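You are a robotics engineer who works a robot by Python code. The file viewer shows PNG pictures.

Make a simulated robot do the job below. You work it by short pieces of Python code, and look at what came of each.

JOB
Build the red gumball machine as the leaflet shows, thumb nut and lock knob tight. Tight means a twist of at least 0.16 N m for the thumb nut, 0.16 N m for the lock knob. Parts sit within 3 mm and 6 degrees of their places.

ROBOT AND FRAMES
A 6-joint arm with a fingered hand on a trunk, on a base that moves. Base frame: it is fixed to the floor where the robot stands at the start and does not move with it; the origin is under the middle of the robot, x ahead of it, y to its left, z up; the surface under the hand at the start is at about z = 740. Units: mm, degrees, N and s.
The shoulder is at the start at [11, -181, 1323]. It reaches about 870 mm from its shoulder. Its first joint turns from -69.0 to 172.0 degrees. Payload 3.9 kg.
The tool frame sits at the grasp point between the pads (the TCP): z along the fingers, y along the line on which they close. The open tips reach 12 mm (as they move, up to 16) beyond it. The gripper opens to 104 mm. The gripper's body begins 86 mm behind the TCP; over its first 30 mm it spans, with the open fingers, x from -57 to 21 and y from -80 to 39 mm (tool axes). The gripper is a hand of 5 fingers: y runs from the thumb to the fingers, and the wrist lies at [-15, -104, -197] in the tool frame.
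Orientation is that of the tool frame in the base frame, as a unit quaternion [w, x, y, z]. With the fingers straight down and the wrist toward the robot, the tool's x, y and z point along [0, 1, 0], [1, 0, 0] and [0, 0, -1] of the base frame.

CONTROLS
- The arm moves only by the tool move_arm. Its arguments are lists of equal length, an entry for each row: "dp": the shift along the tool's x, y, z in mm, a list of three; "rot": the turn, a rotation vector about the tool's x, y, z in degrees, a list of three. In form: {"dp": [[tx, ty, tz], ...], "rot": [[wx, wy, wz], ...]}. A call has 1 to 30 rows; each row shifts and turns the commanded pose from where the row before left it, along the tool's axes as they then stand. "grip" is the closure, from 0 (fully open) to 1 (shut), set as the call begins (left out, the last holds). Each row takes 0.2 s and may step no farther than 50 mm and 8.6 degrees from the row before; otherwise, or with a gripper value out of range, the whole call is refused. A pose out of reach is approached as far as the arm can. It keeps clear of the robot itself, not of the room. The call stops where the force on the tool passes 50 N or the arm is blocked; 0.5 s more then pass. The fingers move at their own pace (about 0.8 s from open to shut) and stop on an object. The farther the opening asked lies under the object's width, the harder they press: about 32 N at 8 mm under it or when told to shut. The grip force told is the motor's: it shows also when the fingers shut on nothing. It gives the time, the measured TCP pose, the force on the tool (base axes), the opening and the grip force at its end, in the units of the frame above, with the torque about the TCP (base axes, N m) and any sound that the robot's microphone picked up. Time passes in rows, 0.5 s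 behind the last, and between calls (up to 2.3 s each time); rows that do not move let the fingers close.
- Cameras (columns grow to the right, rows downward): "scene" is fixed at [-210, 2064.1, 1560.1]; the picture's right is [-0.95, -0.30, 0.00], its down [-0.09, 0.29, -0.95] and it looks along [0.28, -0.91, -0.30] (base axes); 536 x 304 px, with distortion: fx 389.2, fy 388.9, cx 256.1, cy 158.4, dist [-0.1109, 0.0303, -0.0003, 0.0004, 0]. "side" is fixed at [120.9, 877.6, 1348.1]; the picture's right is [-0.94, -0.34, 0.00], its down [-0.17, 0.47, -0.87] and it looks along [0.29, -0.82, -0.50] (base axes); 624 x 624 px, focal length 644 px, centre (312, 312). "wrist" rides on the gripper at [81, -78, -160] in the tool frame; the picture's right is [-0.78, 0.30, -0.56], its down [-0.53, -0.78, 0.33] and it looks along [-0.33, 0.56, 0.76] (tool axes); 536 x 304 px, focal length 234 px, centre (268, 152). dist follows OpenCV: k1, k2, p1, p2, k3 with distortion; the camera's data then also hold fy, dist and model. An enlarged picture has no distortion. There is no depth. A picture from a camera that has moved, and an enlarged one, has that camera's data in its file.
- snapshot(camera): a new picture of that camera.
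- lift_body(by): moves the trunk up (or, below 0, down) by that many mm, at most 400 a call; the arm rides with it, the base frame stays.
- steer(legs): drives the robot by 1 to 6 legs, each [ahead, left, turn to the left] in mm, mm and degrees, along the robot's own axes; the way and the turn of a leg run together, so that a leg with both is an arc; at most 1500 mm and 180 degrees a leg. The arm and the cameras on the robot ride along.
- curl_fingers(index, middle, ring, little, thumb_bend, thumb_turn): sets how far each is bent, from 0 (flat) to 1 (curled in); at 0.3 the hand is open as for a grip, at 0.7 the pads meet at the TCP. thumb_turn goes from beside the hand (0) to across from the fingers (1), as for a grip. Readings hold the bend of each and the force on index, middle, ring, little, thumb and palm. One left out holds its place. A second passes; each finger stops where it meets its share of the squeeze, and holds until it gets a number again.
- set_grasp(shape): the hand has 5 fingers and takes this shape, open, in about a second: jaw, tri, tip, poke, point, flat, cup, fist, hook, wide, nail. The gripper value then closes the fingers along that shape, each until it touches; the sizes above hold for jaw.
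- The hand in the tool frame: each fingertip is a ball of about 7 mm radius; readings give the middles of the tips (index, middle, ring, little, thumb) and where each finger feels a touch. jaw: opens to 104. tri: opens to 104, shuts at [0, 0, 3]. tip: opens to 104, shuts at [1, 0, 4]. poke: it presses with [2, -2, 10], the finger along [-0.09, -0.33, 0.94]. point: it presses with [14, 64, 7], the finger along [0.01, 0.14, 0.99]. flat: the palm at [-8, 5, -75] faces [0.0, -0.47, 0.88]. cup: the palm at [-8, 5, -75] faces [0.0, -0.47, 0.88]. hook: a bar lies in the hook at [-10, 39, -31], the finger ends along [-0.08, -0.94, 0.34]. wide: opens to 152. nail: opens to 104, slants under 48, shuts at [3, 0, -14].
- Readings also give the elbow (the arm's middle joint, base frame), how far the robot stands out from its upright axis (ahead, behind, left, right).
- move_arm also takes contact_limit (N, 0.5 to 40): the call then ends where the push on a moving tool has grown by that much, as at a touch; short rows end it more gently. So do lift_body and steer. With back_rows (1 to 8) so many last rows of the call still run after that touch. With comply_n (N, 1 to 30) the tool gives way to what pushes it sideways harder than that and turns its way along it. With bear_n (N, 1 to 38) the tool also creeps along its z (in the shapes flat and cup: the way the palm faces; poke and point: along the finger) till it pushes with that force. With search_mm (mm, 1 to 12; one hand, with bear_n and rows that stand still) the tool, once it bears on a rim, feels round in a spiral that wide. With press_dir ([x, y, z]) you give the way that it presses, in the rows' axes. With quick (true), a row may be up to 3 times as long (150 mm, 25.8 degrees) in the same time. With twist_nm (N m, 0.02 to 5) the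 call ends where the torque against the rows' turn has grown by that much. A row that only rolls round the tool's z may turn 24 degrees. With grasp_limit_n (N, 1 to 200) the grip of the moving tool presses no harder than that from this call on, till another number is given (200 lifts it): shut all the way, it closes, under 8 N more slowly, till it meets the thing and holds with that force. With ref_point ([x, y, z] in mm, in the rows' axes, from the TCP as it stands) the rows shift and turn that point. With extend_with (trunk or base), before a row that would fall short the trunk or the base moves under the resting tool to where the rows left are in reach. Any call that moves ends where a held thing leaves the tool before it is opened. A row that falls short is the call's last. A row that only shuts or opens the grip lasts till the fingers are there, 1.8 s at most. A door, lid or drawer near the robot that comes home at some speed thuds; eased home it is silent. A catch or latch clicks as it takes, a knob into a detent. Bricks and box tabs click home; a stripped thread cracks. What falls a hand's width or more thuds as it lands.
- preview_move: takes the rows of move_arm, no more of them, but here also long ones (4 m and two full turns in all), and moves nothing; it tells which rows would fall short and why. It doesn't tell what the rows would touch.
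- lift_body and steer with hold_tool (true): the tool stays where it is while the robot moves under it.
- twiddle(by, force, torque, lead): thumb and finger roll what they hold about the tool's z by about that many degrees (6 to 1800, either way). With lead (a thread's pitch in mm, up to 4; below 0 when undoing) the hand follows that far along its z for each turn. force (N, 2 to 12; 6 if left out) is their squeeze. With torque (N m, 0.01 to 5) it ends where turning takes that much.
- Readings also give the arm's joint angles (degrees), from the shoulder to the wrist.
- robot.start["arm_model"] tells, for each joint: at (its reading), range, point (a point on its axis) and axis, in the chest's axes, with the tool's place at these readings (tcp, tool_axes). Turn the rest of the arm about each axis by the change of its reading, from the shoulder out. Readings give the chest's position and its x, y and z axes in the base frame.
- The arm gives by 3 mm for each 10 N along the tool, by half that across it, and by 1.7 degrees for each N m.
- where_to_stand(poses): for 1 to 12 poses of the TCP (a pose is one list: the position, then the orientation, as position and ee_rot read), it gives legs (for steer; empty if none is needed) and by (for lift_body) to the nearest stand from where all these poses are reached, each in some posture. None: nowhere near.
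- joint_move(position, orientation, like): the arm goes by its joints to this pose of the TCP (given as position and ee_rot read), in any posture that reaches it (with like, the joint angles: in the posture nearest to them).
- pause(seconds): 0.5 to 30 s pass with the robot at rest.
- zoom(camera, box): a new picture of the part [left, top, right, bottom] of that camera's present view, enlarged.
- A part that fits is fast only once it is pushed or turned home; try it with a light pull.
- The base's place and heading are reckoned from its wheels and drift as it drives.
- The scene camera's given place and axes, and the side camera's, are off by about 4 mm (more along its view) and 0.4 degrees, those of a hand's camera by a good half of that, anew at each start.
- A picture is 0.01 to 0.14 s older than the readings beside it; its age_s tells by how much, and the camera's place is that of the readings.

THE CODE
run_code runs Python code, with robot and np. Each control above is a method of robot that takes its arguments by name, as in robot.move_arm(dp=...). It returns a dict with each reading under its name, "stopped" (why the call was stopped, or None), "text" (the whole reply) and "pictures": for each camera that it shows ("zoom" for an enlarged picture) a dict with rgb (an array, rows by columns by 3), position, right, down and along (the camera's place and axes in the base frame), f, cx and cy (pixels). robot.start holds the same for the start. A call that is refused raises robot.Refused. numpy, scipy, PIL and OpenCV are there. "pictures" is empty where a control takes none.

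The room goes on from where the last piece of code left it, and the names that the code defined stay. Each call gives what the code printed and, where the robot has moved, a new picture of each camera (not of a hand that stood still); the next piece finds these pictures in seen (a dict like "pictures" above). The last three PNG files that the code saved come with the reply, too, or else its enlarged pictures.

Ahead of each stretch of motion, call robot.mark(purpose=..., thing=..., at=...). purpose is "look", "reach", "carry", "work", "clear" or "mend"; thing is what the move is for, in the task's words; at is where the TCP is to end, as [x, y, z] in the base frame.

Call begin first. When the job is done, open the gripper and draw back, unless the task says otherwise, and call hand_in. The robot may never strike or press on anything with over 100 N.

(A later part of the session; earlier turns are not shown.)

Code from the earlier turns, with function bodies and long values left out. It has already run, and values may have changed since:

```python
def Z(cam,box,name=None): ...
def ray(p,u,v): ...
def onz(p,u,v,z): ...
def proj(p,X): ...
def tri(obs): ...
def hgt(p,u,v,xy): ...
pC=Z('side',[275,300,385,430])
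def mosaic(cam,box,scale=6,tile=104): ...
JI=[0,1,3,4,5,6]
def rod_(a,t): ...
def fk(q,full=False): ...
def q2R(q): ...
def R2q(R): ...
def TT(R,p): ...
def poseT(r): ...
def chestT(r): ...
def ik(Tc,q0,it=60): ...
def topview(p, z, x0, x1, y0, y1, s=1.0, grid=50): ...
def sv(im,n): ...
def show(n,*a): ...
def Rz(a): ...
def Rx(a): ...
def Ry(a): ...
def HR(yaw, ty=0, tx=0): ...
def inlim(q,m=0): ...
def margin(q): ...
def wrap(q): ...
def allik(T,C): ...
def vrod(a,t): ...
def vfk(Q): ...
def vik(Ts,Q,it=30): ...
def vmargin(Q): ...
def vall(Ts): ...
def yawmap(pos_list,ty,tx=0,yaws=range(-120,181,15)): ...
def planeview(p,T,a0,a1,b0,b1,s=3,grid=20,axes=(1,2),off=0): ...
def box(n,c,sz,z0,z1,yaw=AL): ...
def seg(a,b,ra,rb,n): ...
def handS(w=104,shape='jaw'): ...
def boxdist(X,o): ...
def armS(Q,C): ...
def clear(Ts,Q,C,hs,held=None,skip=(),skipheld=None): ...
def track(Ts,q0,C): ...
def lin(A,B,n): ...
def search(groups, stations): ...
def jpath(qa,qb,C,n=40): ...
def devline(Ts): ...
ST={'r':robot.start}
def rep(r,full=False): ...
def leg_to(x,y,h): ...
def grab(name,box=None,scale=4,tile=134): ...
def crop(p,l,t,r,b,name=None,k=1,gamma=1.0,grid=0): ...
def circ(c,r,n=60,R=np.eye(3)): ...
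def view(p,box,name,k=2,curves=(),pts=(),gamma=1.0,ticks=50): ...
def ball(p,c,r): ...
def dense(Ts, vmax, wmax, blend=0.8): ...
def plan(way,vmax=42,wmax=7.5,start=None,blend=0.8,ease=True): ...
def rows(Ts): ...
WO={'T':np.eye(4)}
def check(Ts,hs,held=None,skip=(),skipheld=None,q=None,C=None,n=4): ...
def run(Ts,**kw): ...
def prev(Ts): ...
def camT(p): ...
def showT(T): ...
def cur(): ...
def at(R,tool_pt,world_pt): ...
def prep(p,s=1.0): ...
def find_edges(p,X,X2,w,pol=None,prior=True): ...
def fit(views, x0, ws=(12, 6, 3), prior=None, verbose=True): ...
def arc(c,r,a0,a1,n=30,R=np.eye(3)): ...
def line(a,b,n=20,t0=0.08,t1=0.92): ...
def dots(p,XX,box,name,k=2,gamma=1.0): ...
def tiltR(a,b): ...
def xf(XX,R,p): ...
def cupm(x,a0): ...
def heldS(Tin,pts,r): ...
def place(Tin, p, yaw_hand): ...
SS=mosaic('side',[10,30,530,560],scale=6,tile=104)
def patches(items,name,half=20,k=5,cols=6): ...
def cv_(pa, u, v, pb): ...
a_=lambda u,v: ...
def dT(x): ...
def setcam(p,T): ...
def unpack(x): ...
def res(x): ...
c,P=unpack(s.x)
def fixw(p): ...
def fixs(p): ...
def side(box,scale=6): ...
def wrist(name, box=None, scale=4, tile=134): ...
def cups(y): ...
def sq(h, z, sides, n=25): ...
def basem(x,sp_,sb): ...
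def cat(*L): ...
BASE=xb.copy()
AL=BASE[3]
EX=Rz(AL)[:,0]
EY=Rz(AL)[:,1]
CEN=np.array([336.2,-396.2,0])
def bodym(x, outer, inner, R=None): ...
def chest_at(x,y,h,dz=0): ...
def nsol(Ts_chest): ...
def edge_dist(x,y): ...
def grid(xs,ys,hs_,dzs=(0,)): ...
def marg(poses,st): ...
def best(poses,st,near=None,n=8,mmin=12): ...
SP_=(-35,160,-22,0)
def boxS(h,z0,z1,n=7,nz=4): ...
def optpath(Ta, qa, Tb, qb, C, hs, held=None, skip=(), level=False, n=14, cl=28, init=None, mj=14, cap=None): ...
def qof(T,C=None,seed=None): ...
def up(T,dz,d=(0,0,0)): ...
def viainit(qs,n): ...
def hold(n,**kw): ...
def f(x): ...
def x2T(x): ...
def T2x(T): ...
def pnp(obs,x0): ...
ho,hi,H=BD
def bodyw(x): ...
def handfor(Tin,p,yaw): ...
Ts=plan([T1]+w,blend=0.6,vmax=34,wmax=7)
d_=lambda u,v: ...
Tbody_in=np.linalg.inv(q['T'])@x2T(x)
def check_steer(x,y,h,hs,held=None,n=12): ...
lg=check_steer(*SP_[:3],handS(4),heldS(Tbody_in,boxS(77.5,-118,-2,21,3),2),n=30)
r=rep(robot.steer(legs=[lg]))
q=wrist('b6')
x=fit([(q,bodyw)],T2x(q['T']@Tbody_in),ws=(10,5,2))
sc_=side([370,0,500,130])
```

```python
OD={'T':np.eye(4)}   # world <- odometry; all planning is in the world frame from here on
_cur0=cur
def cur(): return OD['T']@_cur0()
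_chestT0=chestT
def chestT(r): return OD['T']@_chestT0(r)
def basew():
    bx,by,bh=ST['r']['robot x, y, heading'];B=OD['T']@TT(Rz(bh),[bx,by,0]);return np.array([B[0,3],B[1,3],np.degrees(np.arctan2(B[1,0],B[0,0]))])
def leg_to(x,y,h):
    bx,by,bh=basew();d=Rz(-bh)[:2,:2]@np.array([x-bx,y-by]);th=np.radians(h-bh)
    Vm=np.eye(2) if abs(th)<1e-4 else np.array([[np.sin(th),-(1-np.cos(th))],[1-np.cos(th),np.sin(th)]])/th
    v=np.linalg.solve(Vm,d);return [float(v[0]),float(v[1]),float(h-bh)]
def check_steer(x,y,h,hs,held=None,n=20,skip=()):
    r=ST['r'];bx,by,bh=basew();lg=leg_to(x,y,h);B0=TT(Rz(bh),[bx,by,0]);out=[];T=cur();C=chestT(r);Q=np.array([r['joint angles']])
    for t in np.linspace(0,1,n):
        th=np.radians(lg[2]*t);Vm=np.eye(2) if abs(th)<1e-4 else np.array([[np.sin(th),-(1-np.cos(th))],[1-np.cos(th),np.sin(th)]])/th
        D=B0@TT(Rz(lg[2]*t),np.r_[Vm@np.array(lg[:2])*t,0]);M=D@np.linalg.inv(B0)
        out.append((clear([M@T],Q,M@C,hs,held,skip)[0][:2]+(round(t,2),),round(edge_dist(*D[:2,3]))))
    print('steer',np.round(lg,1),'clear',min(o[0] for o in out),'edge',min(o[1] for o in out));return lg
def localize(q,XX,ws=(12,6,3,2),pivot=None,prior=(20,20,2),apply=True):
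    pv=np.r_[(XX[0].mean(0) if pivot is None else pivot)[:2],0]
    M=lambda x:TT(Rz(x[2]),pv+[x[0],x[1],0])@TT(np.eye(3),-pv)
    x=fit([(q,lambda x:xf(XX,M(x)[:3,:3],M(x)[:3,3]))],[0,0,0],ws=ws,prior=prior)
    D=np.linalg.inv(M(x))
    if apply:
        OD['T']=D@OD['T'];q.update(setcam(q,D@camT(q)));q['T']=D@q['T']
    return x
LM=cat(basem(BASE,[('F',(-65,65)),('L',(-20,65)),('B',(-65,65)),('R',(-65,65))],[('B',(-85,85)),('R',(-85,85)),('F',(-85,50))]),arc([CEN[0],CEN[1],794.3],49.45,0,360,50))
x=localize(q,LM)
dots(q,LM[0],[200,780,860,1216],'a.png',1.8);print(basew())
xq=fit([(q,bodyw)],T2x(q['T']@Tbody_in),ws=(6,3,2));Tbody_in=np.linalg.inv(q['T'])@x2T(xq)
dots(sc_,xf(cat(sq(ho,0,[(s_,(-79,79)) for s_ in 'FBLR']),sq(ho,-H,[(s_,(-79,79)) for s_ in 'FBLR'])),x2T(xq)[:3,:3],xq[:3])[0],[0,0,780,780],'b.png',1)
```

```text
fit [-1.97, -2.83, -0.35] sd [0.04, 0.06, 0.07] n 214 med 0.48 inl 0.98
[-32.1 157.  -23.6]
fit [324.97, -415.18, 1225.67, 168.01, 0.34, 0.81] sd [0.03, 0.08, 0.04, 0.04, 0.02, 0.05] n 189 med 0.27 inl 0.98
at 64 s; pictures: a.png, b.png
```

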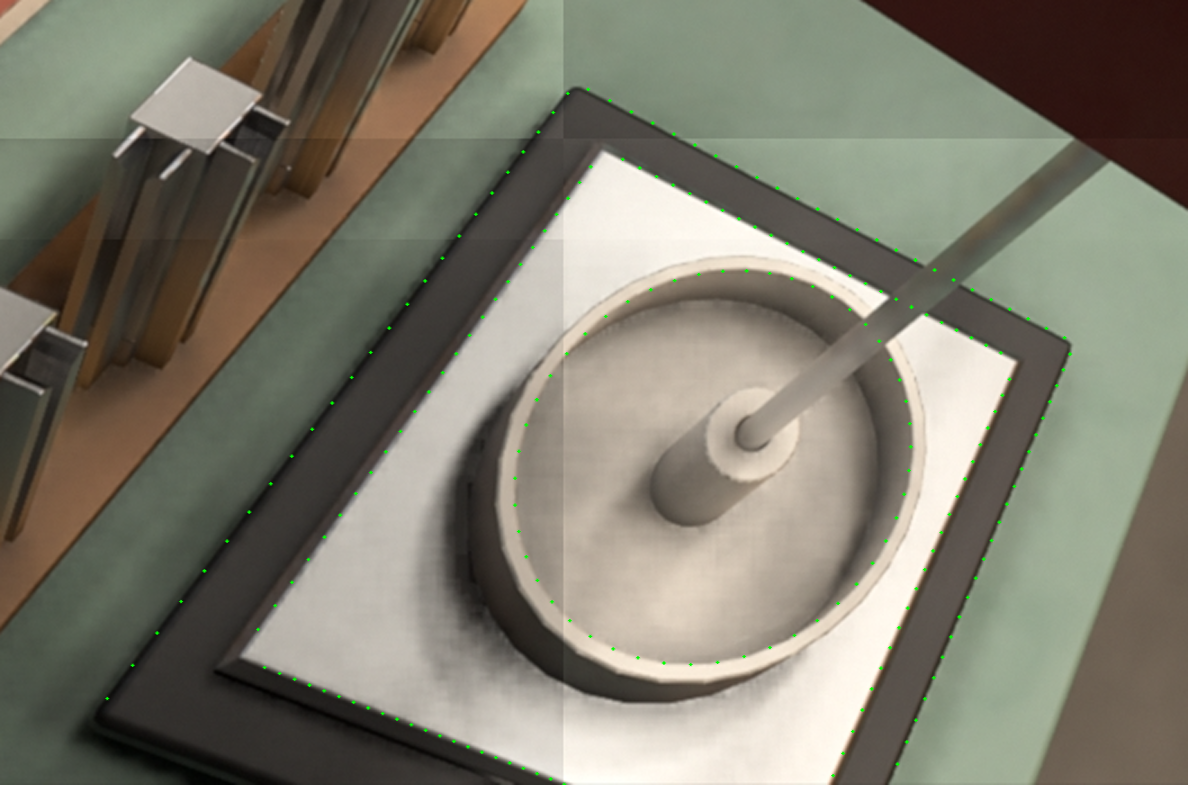

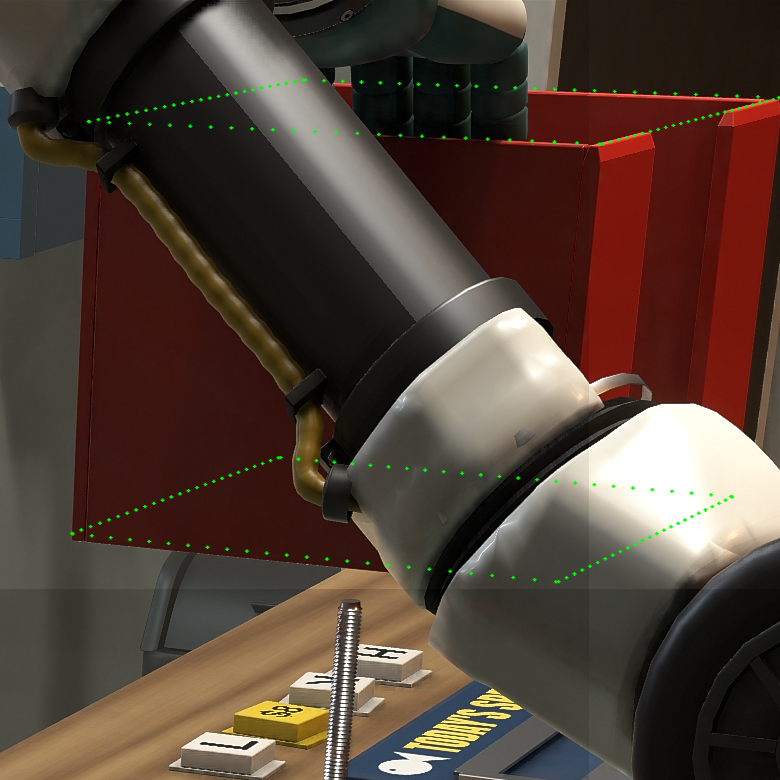

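```python
bodyS=heldS(Tbody_in,boxS(77.5,-118,-2,21,3),2.5)
way=[handfor(Tbody_in,[CEN[0],CEN[1],z],AL+180) for z in (1150,893)]
Ts=plan(way,vmax=30);Q=check(Ts,handS(4),bodyS);prev(Ts)
r=run(Ts);print(r['finger forces'])
q=wrist('b7');xq=fit([(q,bodyw)],T2x(q['T']@Tbody_in),ws=(10,5,2))
dots(q,np.vstack([bodyw(xq)[0],basem(BASE,[('F',(-70,70)),('L',(-70,70)),('B',(-70,70))],[('L',(-89,89)),('B',(-89,89))])[0]]),[200,0,1500,1216],'a.png',0.9,gamma=0.8)
sc_=side([360,150,490,300]);dots(sc_,xf(cat(sq(ho,0,[(s_,(-79,79)) for s_ in 'FBLR']),sq(ho,-H,[(s_,(-79,79)) for s_ in 'FBLR'])),x2T(xq)[:3,:3],xq[:3])[0],[0,0,780,900],'b.png',1.2)
```

```text
rows 13 ikerr 0.0 margin 12 maxstep 6 min|q6| 66 qend [ 24.  -7.  50. -63. -66.  94.] [(8.7, 'p:base', 13), (25.0, 'p:cup', 12), (32.5, 'p:table', 13), (32.6, 'p:tray', 12)]
every row is in reach
fingertips at the last pose, as now bent (base frame): [[355.0, -330.0, 837.0], [338.0, -328.0, 838.0], [322.0, -326.0, 840.0], [307.0, -322.0, 853.0], [350.0, -316.0, 834.0]]
t68.1 stop: None pos [348.0, -322.5, 840.5] F [-0.9, 0.1, -8.4] M [0.68, -0.09, 0.0] w 0.0 ff 32.5 q [22.7, -7.6, 0.0, 51.3, -63.7, -66.3, 93.5] base [-30.5, 156.5, -24.0]
  err [-2.9  2.8  1.9] [-0.23, 0.13, -0.15]
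[23.1, 4.3, 1.0, 4.0, 32.6, 0.2]
fit [331.75, -394.53, 893.45, 171.18, 0.05, -0.63] sd [0.07, 0.08, 0.06, 0.05, 0.02, 0.07] n 137 med 0.29 inl 0.90
at 68 s; pictures: scene, wrist, side, a.png, b.png
```

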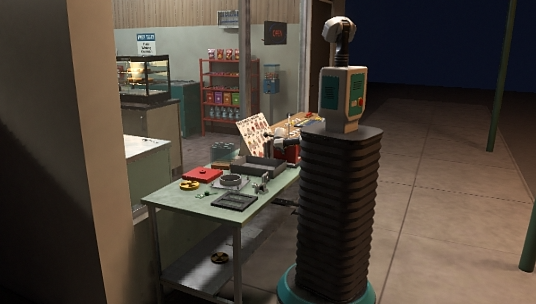

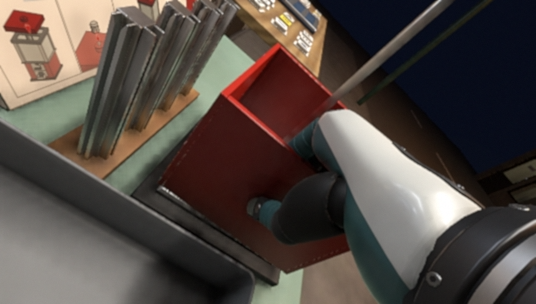

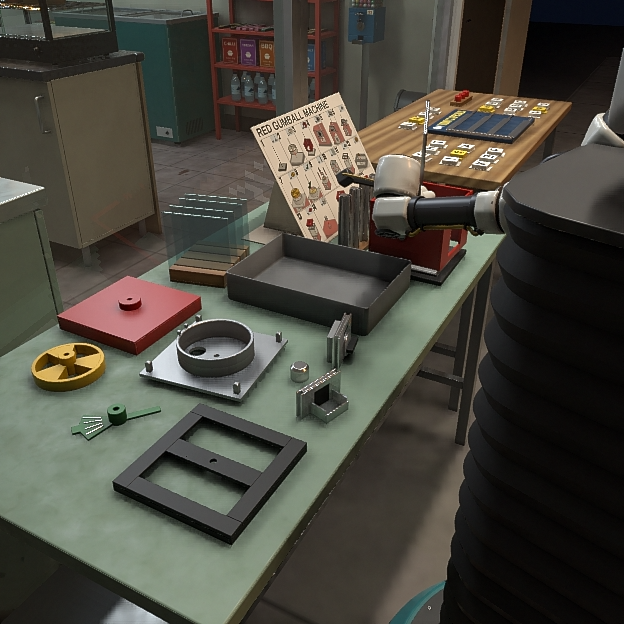

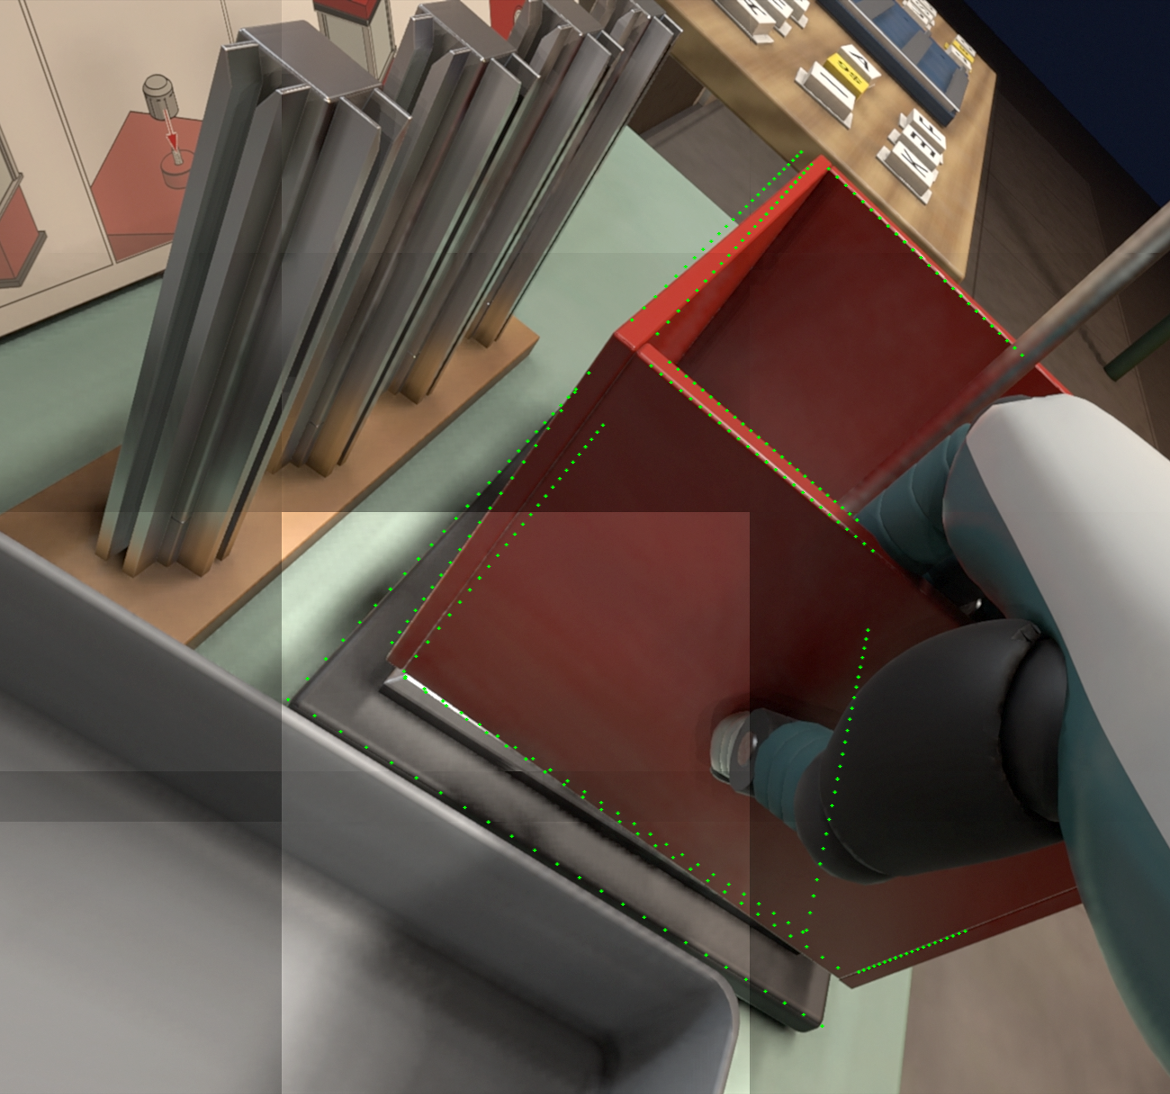

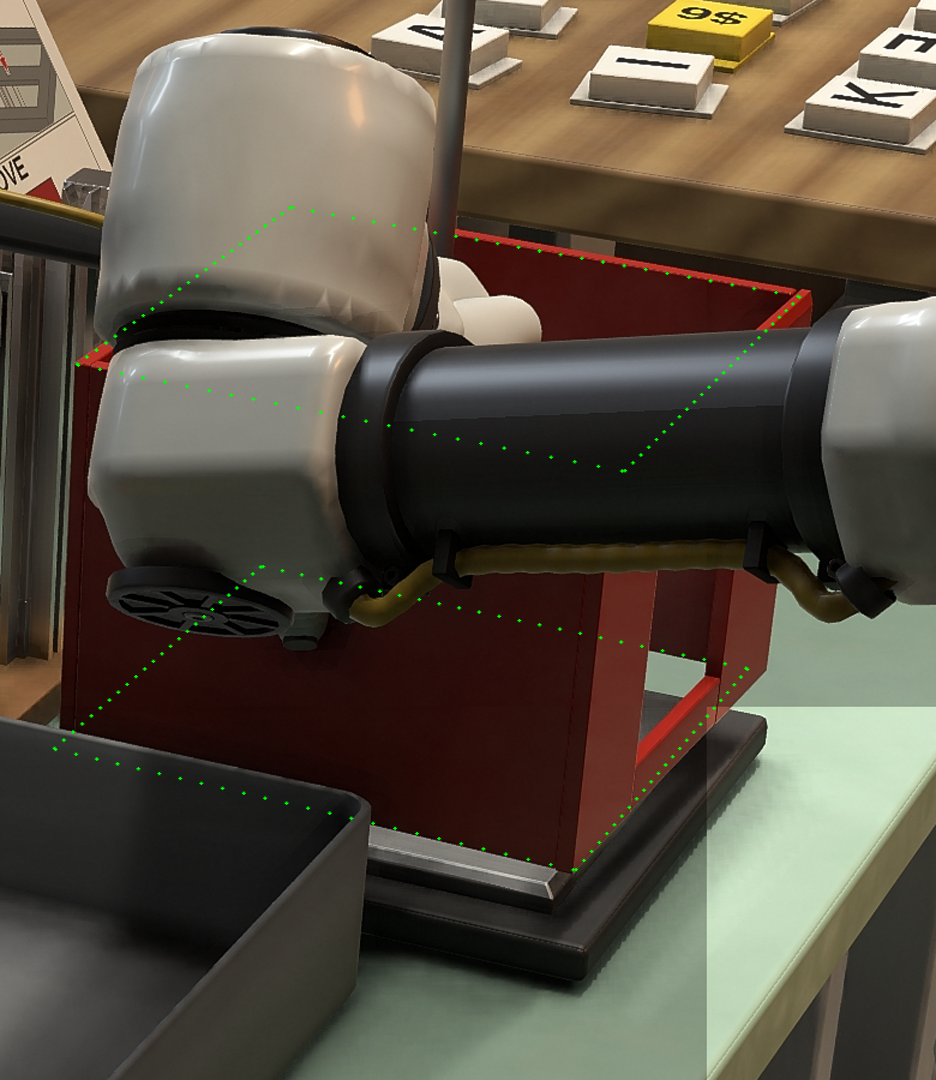

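```python
LM2=basem(BASE,[],[('L',(-85,85)),('B',(20,85))])
d_=lambda u,v:(u/0.9+200,v/0.9);e_=lambda u,v:(u/1.2,v/1.2)
ow=[(q,[-ho,-ho,0],d_(615,334)),(q,[-ho,ho,0],d_(822,156)),(q,[-ho,-ho,-H],d_(387,660)),(q,[ho,-ho,-H],d_(851,988))]
os_=[(sc_,[ho,-ho,-H],e_(575,871)),(sc_,[ho,ho,-H],e_(766,671)),(sc_,[ho,ho,0],e_(811,291)),(sc_,[-ho,-ho,0],e_(76,364))]
x1=pnp(ow,xq);x1=pnp(ow+os_,x1)
def bodys(x):
    L=cat(sq(ho,-H,[('R',(10,75)),('B',(-75,75))]),sq(ho,0,[('L',(-10,75))]),line([-ho,-ho,0],[-ho,-ho,-H],20),line([ho,-ho,-H],[ho,-ho,-H+70],15),line([ho,ho,-H],[ho,ho,-H+18],6))
    return xf(L,tiltR(x[4],x[5])@Rz(x[3]),x[:3])
fit([(q,bodyw)],x1,ws=(4,2))
x1=fit([(q,bodyw),(sc_,bodys)],x1,ws=(5,3,2))
LM2=cat(basem(BASE,[],[('L',(-85,85)),('B',(20,85))]),xf(sq(74.2,-3,[('L',(0,70))]),Rz(AL),BASE[:3]))
dots(q,np.vstack([bodyw(x1)[0],LM2[0]]),[450,100,1400,1216],'a.png',1,gamma=0.7)
dots(sc_,bodys(x1)[0],[0,150,780,900],'b.png',1.2,gamma=0.8)
print('bottom centre',(x2T(x1)@[0,0,-H,1])[:3]-CEN)
```

```text
pnp [329.55, -392.19, 894.5, 169.12, -0.38, 0.03] 2.0
pnp [329.76, -392.07, 894.79, 169.2, -0.36, 0.09] 3.1
fit [330.01, -392.37, 894.54, 169.13, -0.15, 0.11] sd [0.03, 0.06, 0.04, 0.03, 0.02, 0.04] n 189 med 0.26 inl 0.97
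fit [330.02, -392.75, 893.94, 169.15, 0.12, 0.07] sd [0.03, 0.06, 0.04, 0.03, 0.02, 0.03] n 304 med 0.36 inl 0.92
bottom centre [ -6.3   3.7 775.9]
at 68 s; pictures: a.png, b.png
```

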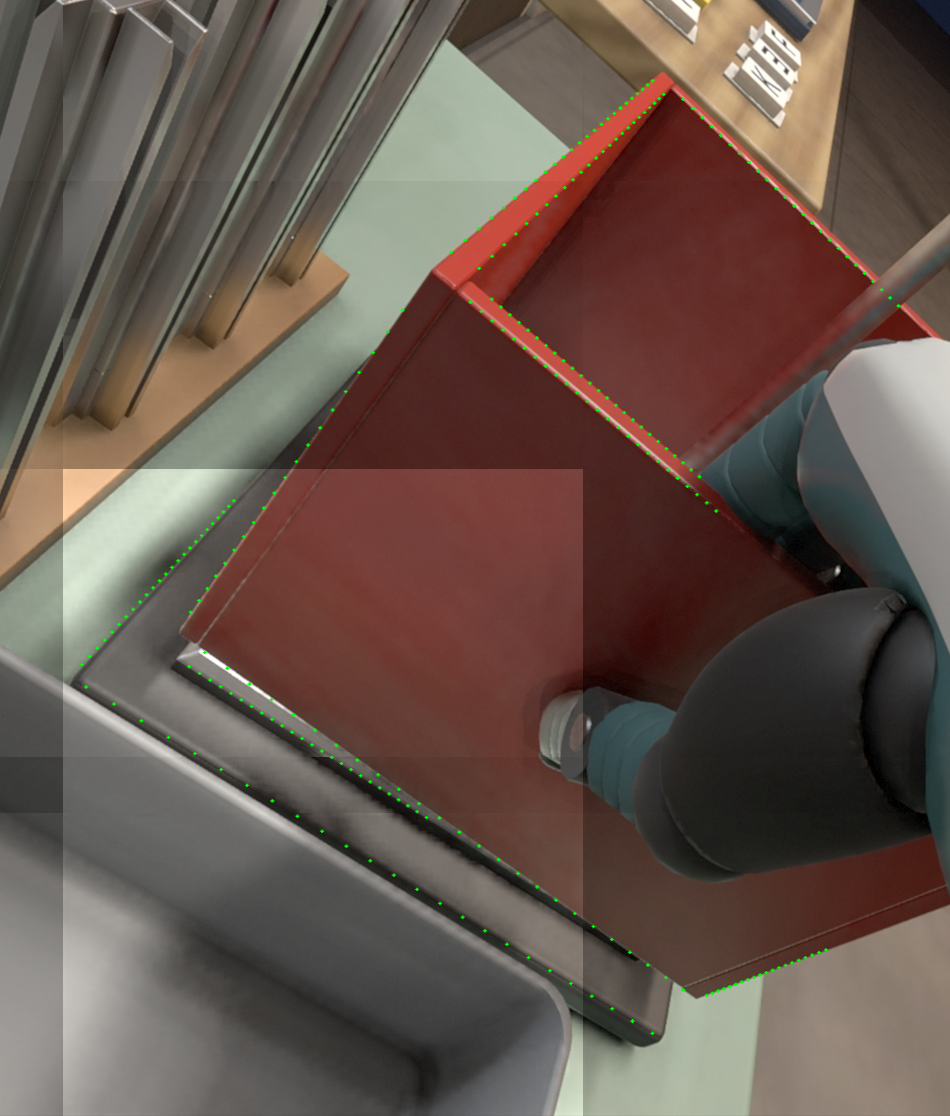

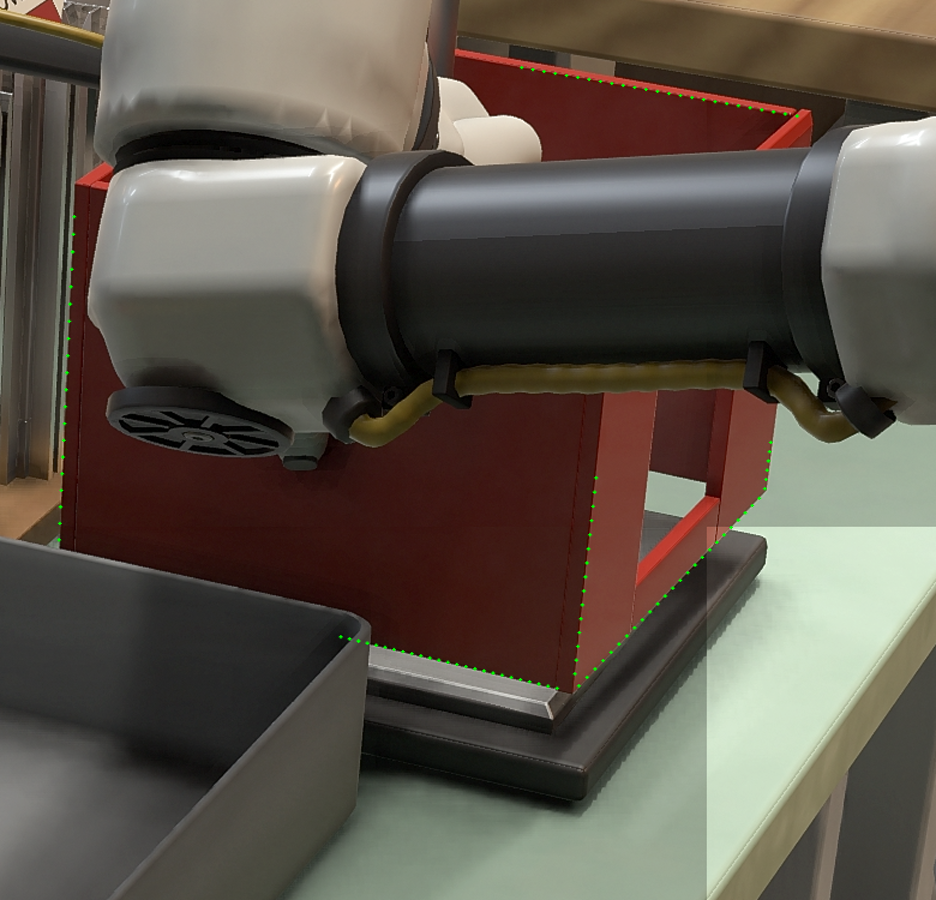

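```python
Tbody_in=np.linalg.inv(q['T'])@x2T(x1)
Ts=plan([handfor(Tbody_in,[CEN[0],CEN[1],885],AL+180.3)],vmax=5,wmax=1.5)
Ts+=plan([handfor(Tbody_in,[CEN[0],CEN[1],868],AL+180.5)],vmax=3,start=Ts[-1],ease=False)[1:]
r=run(Ts,contact_limit=7);print(r['finger forces'])
q=wrist('b8');xq=fit([(q,bodyw)],T2x(q['T']@Tbody_in),ws=(10,5,2))
sc_=side([360,150,490,300]);x1=fit([(q,bodyw),(sc_,bodys)],xq,ws=(5,3,2));print('bottom centre',(x2T(x1)@[0,0,-H,1])[:3]-CEN)
dots(q,np.vstack([bodyw(x1)[0],LM2[0]]),[450,100,1400,1216],'a.png',1,gamma=0.7)
dots(sc_,bodys(x1)[0],[0,150,780,900],'b.png',1.2,gamma=0.8)
```

```text
t70.6 stop: stopped in row 10: the force on the tool changed by as much as was asked; the commanded pose now lies on the row's line, as far along as the tool got pos [351.1, -324.5, 821.5] F [-4.2, 1.1, -5.6] M [0.75, -0.1, -0.02] w 0.0 ff 31.7 q [23.1, -6.5, 0.0, 47.2, -64.3, -61.5, 94.8] base [-30.6, 156.5, -24.0]
time_s: 70.6
position: [351.1, -324.5, 821.5]
ee_rot: [0.141, 0.99, 0.012, 0.009]
force: [-4.2, 1.1, -5.6]
moment: [0.75, -0.1, -0.02]
width: 0.0
finger_force: 31.7
shape: jaw
bend: [0.7, 0.71, 0.71, 0.72, 0.68, 1.0]
finger forces: [22.6, 4.1, 0.7, 4.2, 32.6, 0.0]
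fingertips: [[5.8, 5.0, 4.1], [-11.1, 2.9, 3.8], [-27.1, 2.1, -0.4], [-41.5, 0.8, -13.2], [-0.1, -10.5, 2.7]]
touch: [[7.4, 1.0, 3.4], [-9.6, -1.9, 1.9], [-26.1, -2.7, -1.4], [-40.9, -3.1, -13.7], [-0.5, -5.5, 3.9]]
joint angles: [23.1, -6.5, 0.0, 47.2, -64.3, -61.5, 94.8]
elbow: [64.4, -43.3, 1059.2]
joints allow a turn about the tool's z of: [40.0, -160.0]
trunk travel left (down, up): [-454.0, 3.0]
robot x, y, heading: [-30.6, 156.5, -24.0]
stands out: [570.0, 324.0, 284.0, 325.0]
chest position: [-56.9, 168.2, 1352.6]
chest axes: [[0.9117, -0.4109, -0.0006], [0.4109, 0.9117, 0.0011], [0.0001, -0.0013, 1.0]]
stopped in row 10: the force on the tool changed by as much as was asked; the commanded pose now lies on the row's line, as far along as the tool got
  err [2.  0.4 6.8] [0.27, 0.13, -0.07]
[22.6, 4.1, 0.7, 4.2, 32.6, 0.0]
fit [337.71, -395.96, 874.51, 172.1, 0.3, 0.36] sd [0.03, 0.07, 0.04, 0.03, 0.02, 0.04] n 189 med 0.22 inl 0.99
fit [337.73, -396.12, 874.7, 172.1, 0.26, 0.64] sd [0.02, 0.07, 0.05, 0.03, 0.03, 0.04] n 297 med 0.43 inl 0.94
bottom centre [  0.2   0.6 756.7]
at 71 s; pictures: scene, wrist, side, a.png, b.png
```

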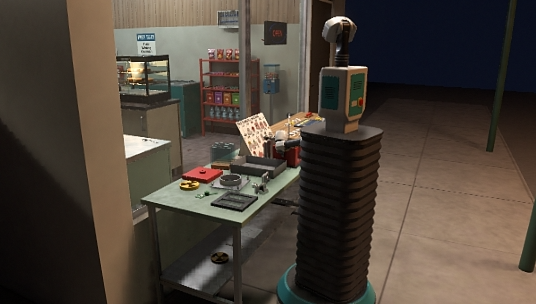

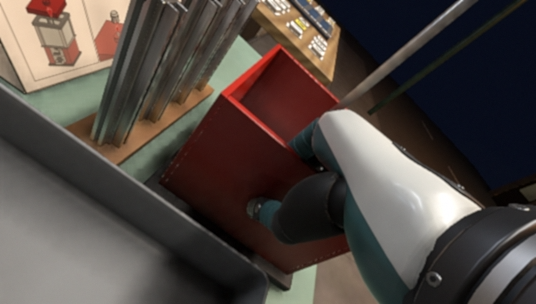

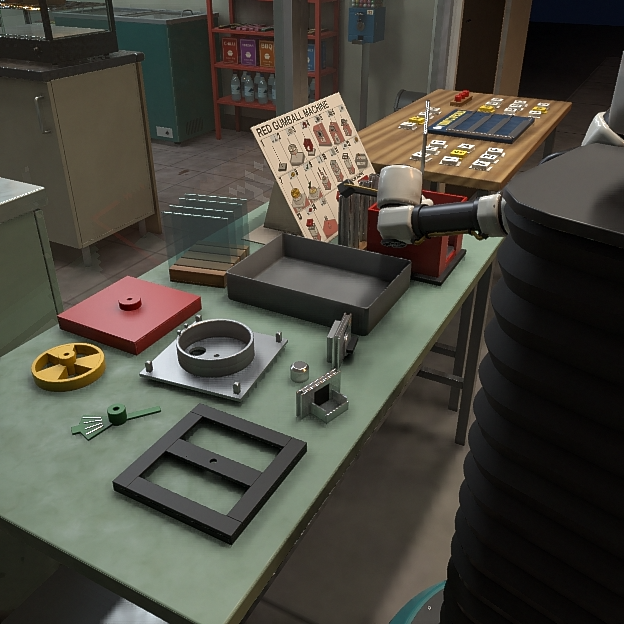

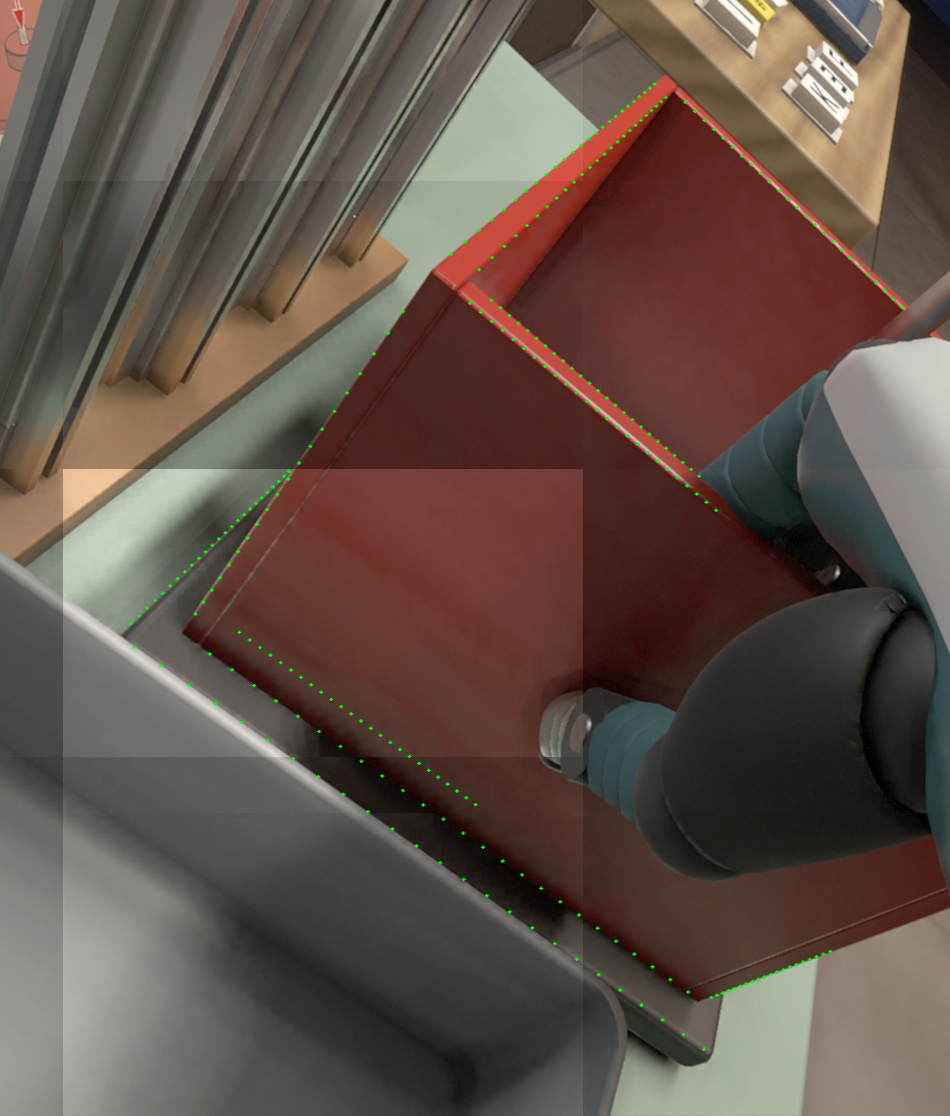

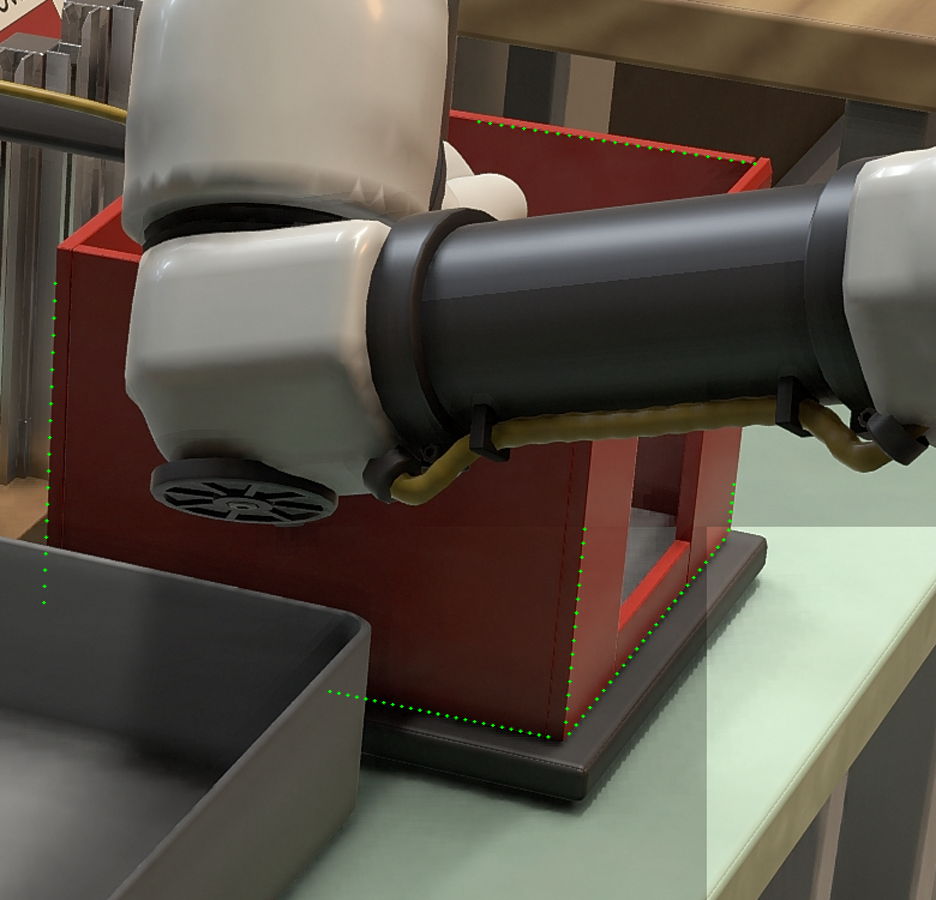

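```python
r=run(plan([up(cur(),-2.0,(-0.8,0,0))],vmax=3))
robot.mark(purpose='clear',thing='red body',at=(cur()[:3,3]+[0,0,100]).tolist())
r=hold(1,grip=0.62)
q=wrist('b9');xq=fit([(q,bodyw)],np.r_[CEN[:2],873.5,AL+180,0,0],ws=(6,3,2))
sc_=side([360,150,490,300]);x1=fit([(q,bodyw),(sc_,bodys)],xq,ws=(5,3,2))
dots(sc_,bodys(x1)[0],[0,150,780,900],'b.png',1.2,gamma=0.8)
cs=c['side'];ZT=742.0
for nm,(u0,v0),(u1,v1),pp in [('chute',(175,571),(175,457),[(175,457),(364,342),(341,331),(150,440)]),('coin',(352,332),(358,186),[(358,186),(414,67),(384,62),(324,183)])]:
    a=onz(cs,*cv_(pC,u0,v0,SS),ZT);zc=hgt(cs,*cv_(pC,u1,v1,SS),a)[2];P_=np.array([onz(cs,*cv_(pC,u,v,SS),zc) for u,v in pp]);print(nm,a,zc,P_,P_.mean(0),np.degrees(np.arctan2(*(P_[0]-P_[1])[[1,0]]))-90)
```

```text
t71.1 stop: None pos [350.9, -324.5, 821.2] F [-3.4, 1.6, -4.1] M [0.74, -0.15, -0.02] w 0.0 ff 32.2 q [23.0, -6.5, 0.0, 47.2, -64.5, -61.4, 94.9] base [-30.5, 156.5, -24.0]
  err [ 0.6 -0.1  1.7] [-0.1, -0.02, 0.07]
t74.2 stop: None pos [351.2, -325.5, 821.4] F [1.0, -0.3, 0.2] M [-0.01, -0.01, -0.02] w 41.5 ff 0.1 q [23.2, -6.5, 0.0, 46.9, -64.4, -61.3, 95.0] base [-30.5, 156.5, -24.0]
fit [336.33, -395.48, 873.66, 172.01, -0.22, 0.05] sd [0.03, 0.06, 0.04, 0.03, 0.02, 0.04] n 156 med 0.16 inl 0.90
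fit [336.32, -395.47, 873.61, 171.99, -0.2, 0.01] sd [0.03, 0.06, 0.04, 0.03, 0.02, 0.03] n 254 med 0.31 inl 0.89
chute [378.  185.9 742. ] 785.2014509243469 [[377.7 185.8 785.2]
 [342.9 110.2 785.2]
 [351.5 106.9 785.2]
 [387.7 180.5 785.2]] [364.9 145.8 785.2] -24.712548597349624
coin [366.3  47.1 742. ] 800.6260226214787 [[365.6  46.9 800.6]
 [371.1 -34.6 800.6]
 [382.  -34.4 800.6]
 [376.7  49.  800.6]] [373.8   6.7 800.6] 3.856769031187767
at 74 s; pictures: scene, wrist, side, b.png
```

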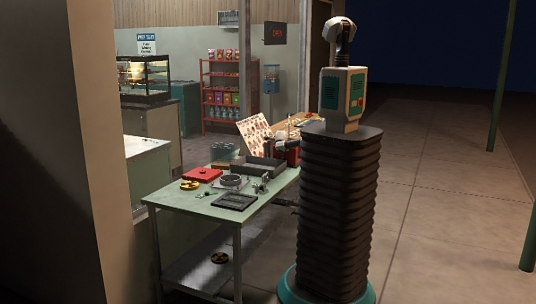

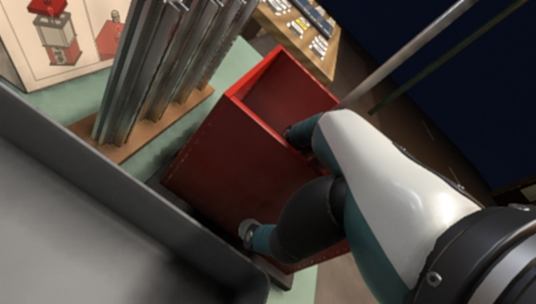

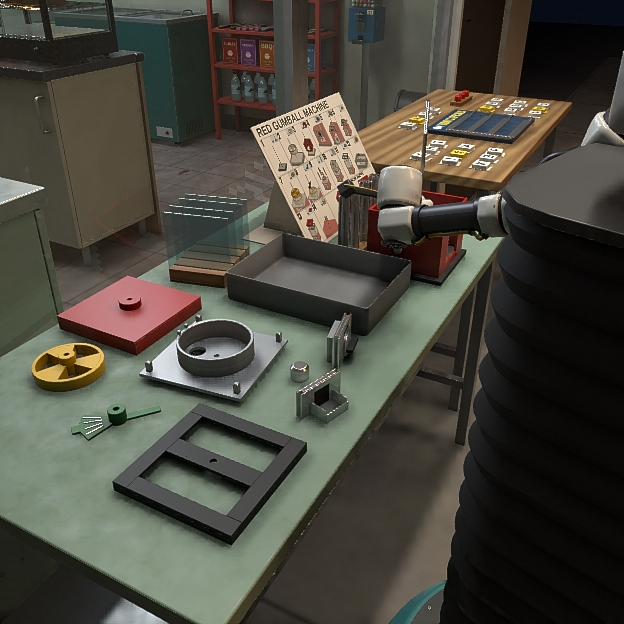

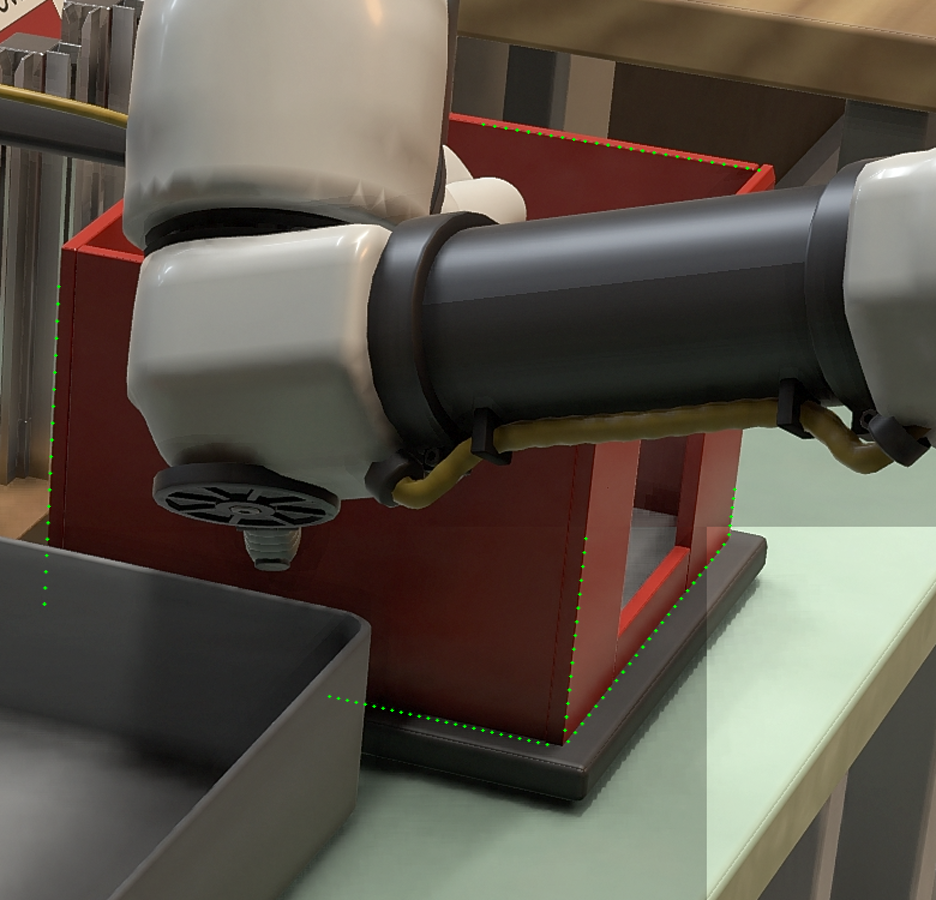

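```python
BODY=x1.copy();BODY[4:]=0
for s_,d,sz in [('F',-EX,(5,160)),('B',EX,(5,160)),('L',EY,(160,5)),('R',-EY,(160,5))]: box('wall'+s_,CEN+77.2*d,sz,755,873.6,yaw=AL)
box('chute',(355,150),(45,84),740,786,yaw=-25);box('coin',(376,6),(42,84),740,801,yaw=4)
box('hopper',(561.3,96.4),(180,180),740,755,yaw=-1.5);box('ring',(561.3,96.4),(118,118),740,788,yaw=-1.5)
box('lid',(774,22),(184,184),740,769);box('lidboss',(774,22),(42,42),740,784);box('wheel',(773.5,201),(105,105),740,761);box('brush',(628,279),(130,30),740,763,yaw=43);box('frame',(449,322),(183,183),740,757);box('knob',(416,92),(30,30),740,768)
box('tray',(481,-192),(305,212),740,800,yaw=AL)
Tch=TT(HR(-24.7),[365,146,781]);Tco=TT(HR(3.9),[374,7,795])
st=grid(range(-200,61,40),range(40,441,40),range(-30,61,10));print(len(st))
b=np.r_[basew(),0]
m1=best([Tch,up(Tch,120)],st,near=b,mmin=15)
m2=best([Tco,up(Tco,120)],st,near=b,mmin=15)
pf=CEN-77.2*EX
m3=marg([TT(HR(AL),[pf[0],pf[1],z]) for z in (940,810)],st)
mm=np.minimum(m2,m3);print([(st[i],round(mm[i])) for i in np.argsort(-mm)[:6]])
mm=np.minimum(m1,m3);print([(st[i],round(mm[i])) for i in np.argsort(-mm)[:6]])
```

```text
680
[((-80, 280, 20, 0), 18), ((-80, 240, 30, 0), 21), ((-120, 320, 10, 0), 17), ((-40, 440, -10, 0), 16), ((0, 440, -10, 0), 16), ((-40, 400, 0, 0), 19), ((-120, 280, 20, 0), 21), ((-40, 360, 10, 0), 21)]
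[((-40, 200, 0, 0), 16), ((-40, 160, 10, 0), 18), ((0, 280, -10, 0), 23), ((-40, 240, 0, 0), 25), ((-40, 280, -10, 0), 21), ((0, 320, -20, 0), 19), ((-40, 320, -20, 0), 17), ((-80, 200, 0, 0), 17)]
[((-40, 280, -10, 0), 21), ((-200, 200, 0, 0), 19), ((-160, 200, 0, 0), 18), ((-160, 240, 0, 0), 16), ((-120, 240, 0, 0), 15), ((-200, 160, 0, 0), 13)]
[((-200, 200, 10, 0), 5), ((-200, 240, 10, 0), 2), ((-160, 240, 0, 0), -2), ((-200, 200, 0, 0), -3), ((-80, 280, 0, 0), -3), ((-200, 80, 10, 0), -5)]
at 74 s; pictures: none, as the robot has not moved
```

```python
def travel(Tw,S):
    # pose now that becomes Tw once the robot stands at S
    b=basew();return TT(Rz(b[2]),[b[0],b[1],0])@np.linalg.inv(TT(Rz(S[2]),[S[0],S[1],0]))@Tw
def sim_steer(T,q,S,hs,held=None,skip=(),n=20):
    bx,by,bh=basew();lg=leg_to(*S[:3]);B0=TT(Rz(bh),[bx,by,0]);out=[];C=chestT(ST['r'])
    for t in np.linspace(0,1,n):
        th=np.radians(lg[2]*t);Vm=np.eye(2) if abs(th)<1e-4 else np.array([[np.sin(th),-(1-np.cos(th))],[1-np.cos(th),np.sin(th)]])/th
        D=B0@TT(Rz(lg[2]*t),np.r_[Vm@np.array(lg[:2])*t,0]);M=D@np.linalg.inv(B0)
        out.append((clear([M@T],np.array([q]),M@C,hs,held,skip)[0][:2]+(round(float(t),2),),round(edge_dist(*D[:2,3]))))
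    print('steer',np.round(lg,1),'clear',min(o[0] for o in out),'edge',min(o[1] for o in out));return lg
S1=(-80,270,23)
Tt=travel(up(Tch,130),S1);showT(Tt);C=chestT(ST['r'])
T1=up(cur(),85);hs=handS(42)
w=optpath(T1,qof(T1),Tt,qof(Tt),C,hs,n=10,cl=35)
Ts=plan([T1]+w,blend=0.5);Q=check(Ts,hs);lg=sim_steer(Tt,Q[-1],S1,hs)
```

```text
[183.3, -251.64, 911.0] [177.62, 29.17, 0.0]
rows 8 ikerr 0.0 margin 14 maxstep 12 min|q6| 61 qend [ -8.  -4. 116. -30. -81.  44.] [(3.1, 'h:wallL', 0), (11.8, 'h:tray', 0), (23.0, 'h:cup', 0), (28.6, 'h:wallF', 0)]
steer [-50.  115.8  46.6] clear (70.9, 'h:wallF', 0.05) edge 313
at 74 s; pictures: none, as the robot has not moved
```

```python
def ok(Ts):
    dp,ro=rows(Ts);t=robot.preview_move(dp=dp[:30],rot=ro[:30])['text']
    if not t.startswith('every row'): print(t);return False
    return True
if ok(Ts):
    robot.mark(purpose='reach',thing='chute plate',at=Tch[:3,3].tolist())
    r=run(Ts)
    r=rep(robot.steer(legs=[check_steer(*S1,hs)]))
    r=rep(robot.set_grasp(shape='tri'));print(r['fingertips'])
    q=wrist('c1');crop(q,0,0,1500,1216,'a.png',0.9)
```

```text
would fall short: row 5, 6, 7, 8 (row 5: the arm would meet the robot's body; short by 8.0 mm and 1.0 degrees; the last pose is in reach with the trunk moved by -100.0 mm; with extend_with the robot looks for a place from which the rows are in reach)
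fingertips at the last pose, as now bent (base frame): [[195.0, -277.0, 904.0], [179.0, -284.0, 904.0], [164.0, -289.0, 908.0], [150.0, -296.0, 920.0], [172.0, -228.0, 905.0]]
at 74 s; pictures: scene, wrist, side
```

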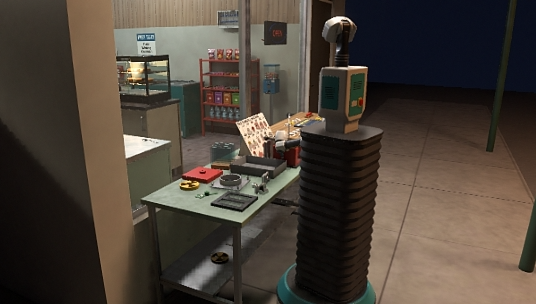

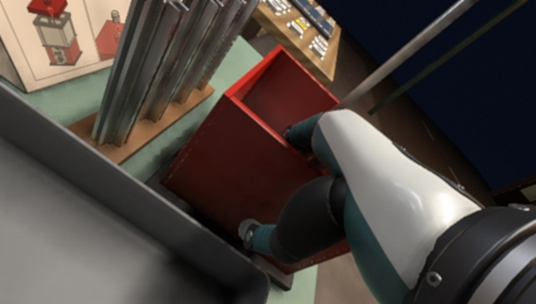

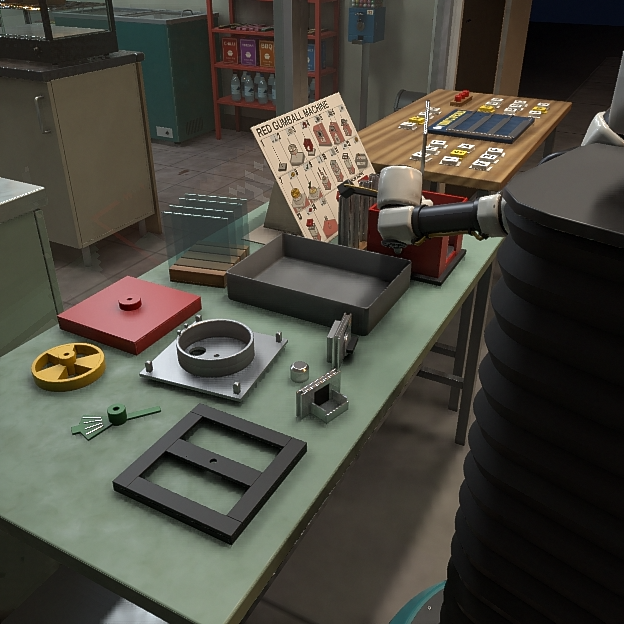

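```python
b=basew();B=TT(Rz(b[2]),[b[0],b[1],0]);Bi=np.linalg.inv(B)
R_,p_,P_,A_=vfk(Q);Xa,ra=armS(Q,Bi@C)
for i in range(len(Q)): print(i,Q[i][JI].round(),Xa[i,3].round(),Xa[i,5].round(),Xa[i,9].round())
sc_=side([480,110,624,260],4)
sv(planeview(sc_,B@TT(np.eye(3),[0,0,1105]),-250,250,-250,250,1.6,50,axes=(0,1)),'a.png')
```

```text
0 [ 23.  -6.  47. -64. -61.  95.] [ 168. -144. 1061.] [ 249. -135. 1001.] [ 443. -121.  932.]
1 [ 22.  -7.  52. -63. -63.  91.] [ 163. -142. 1059.] [ 248. -132. 1004.] [ 447. -119.  950.]
2 [ 21.  -8.  61. -60. -67.  83.] [ 157. -137. 1056.] [ 249. -128. 1015.] [ 453. -116.  988.]
3 [ 18.  -9.  73. -57. -71.  74.] [ 140. -131. 1049.] [ 237. -123. 1022.] [ 443. -115. 1025.]
4 [ 12.  -9.  85. -51. -73.  64.] [ 107. -129. 1037.] [ 206. -123. 1020.] [ 411. -121. 1045.]
5 [  6.  -9.  95. -46. -75.  57.] [  74. -131. 1029.] [ 175. -128. 1019.] [ 377. -132. 1059.]
6 [  0.  -7. 104. -40. -77.  51.] [  41. -138. 1023.] [ 143. -138. 1018.] [ 342. -145. 1069.]
7 [ -5.  -5. 112. -33. -79.  46.] [   9. -150. 1020.] [ 110. -151. 1020.] [ 307. -159. 1079.]
8 [ -8.  -4. 116. -30. -81.  44.] [  -8. -157. 1020.] [  93. -159. 1021.] [ 290. -166. 1082.]
at 74 s; pictures: a.png
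```

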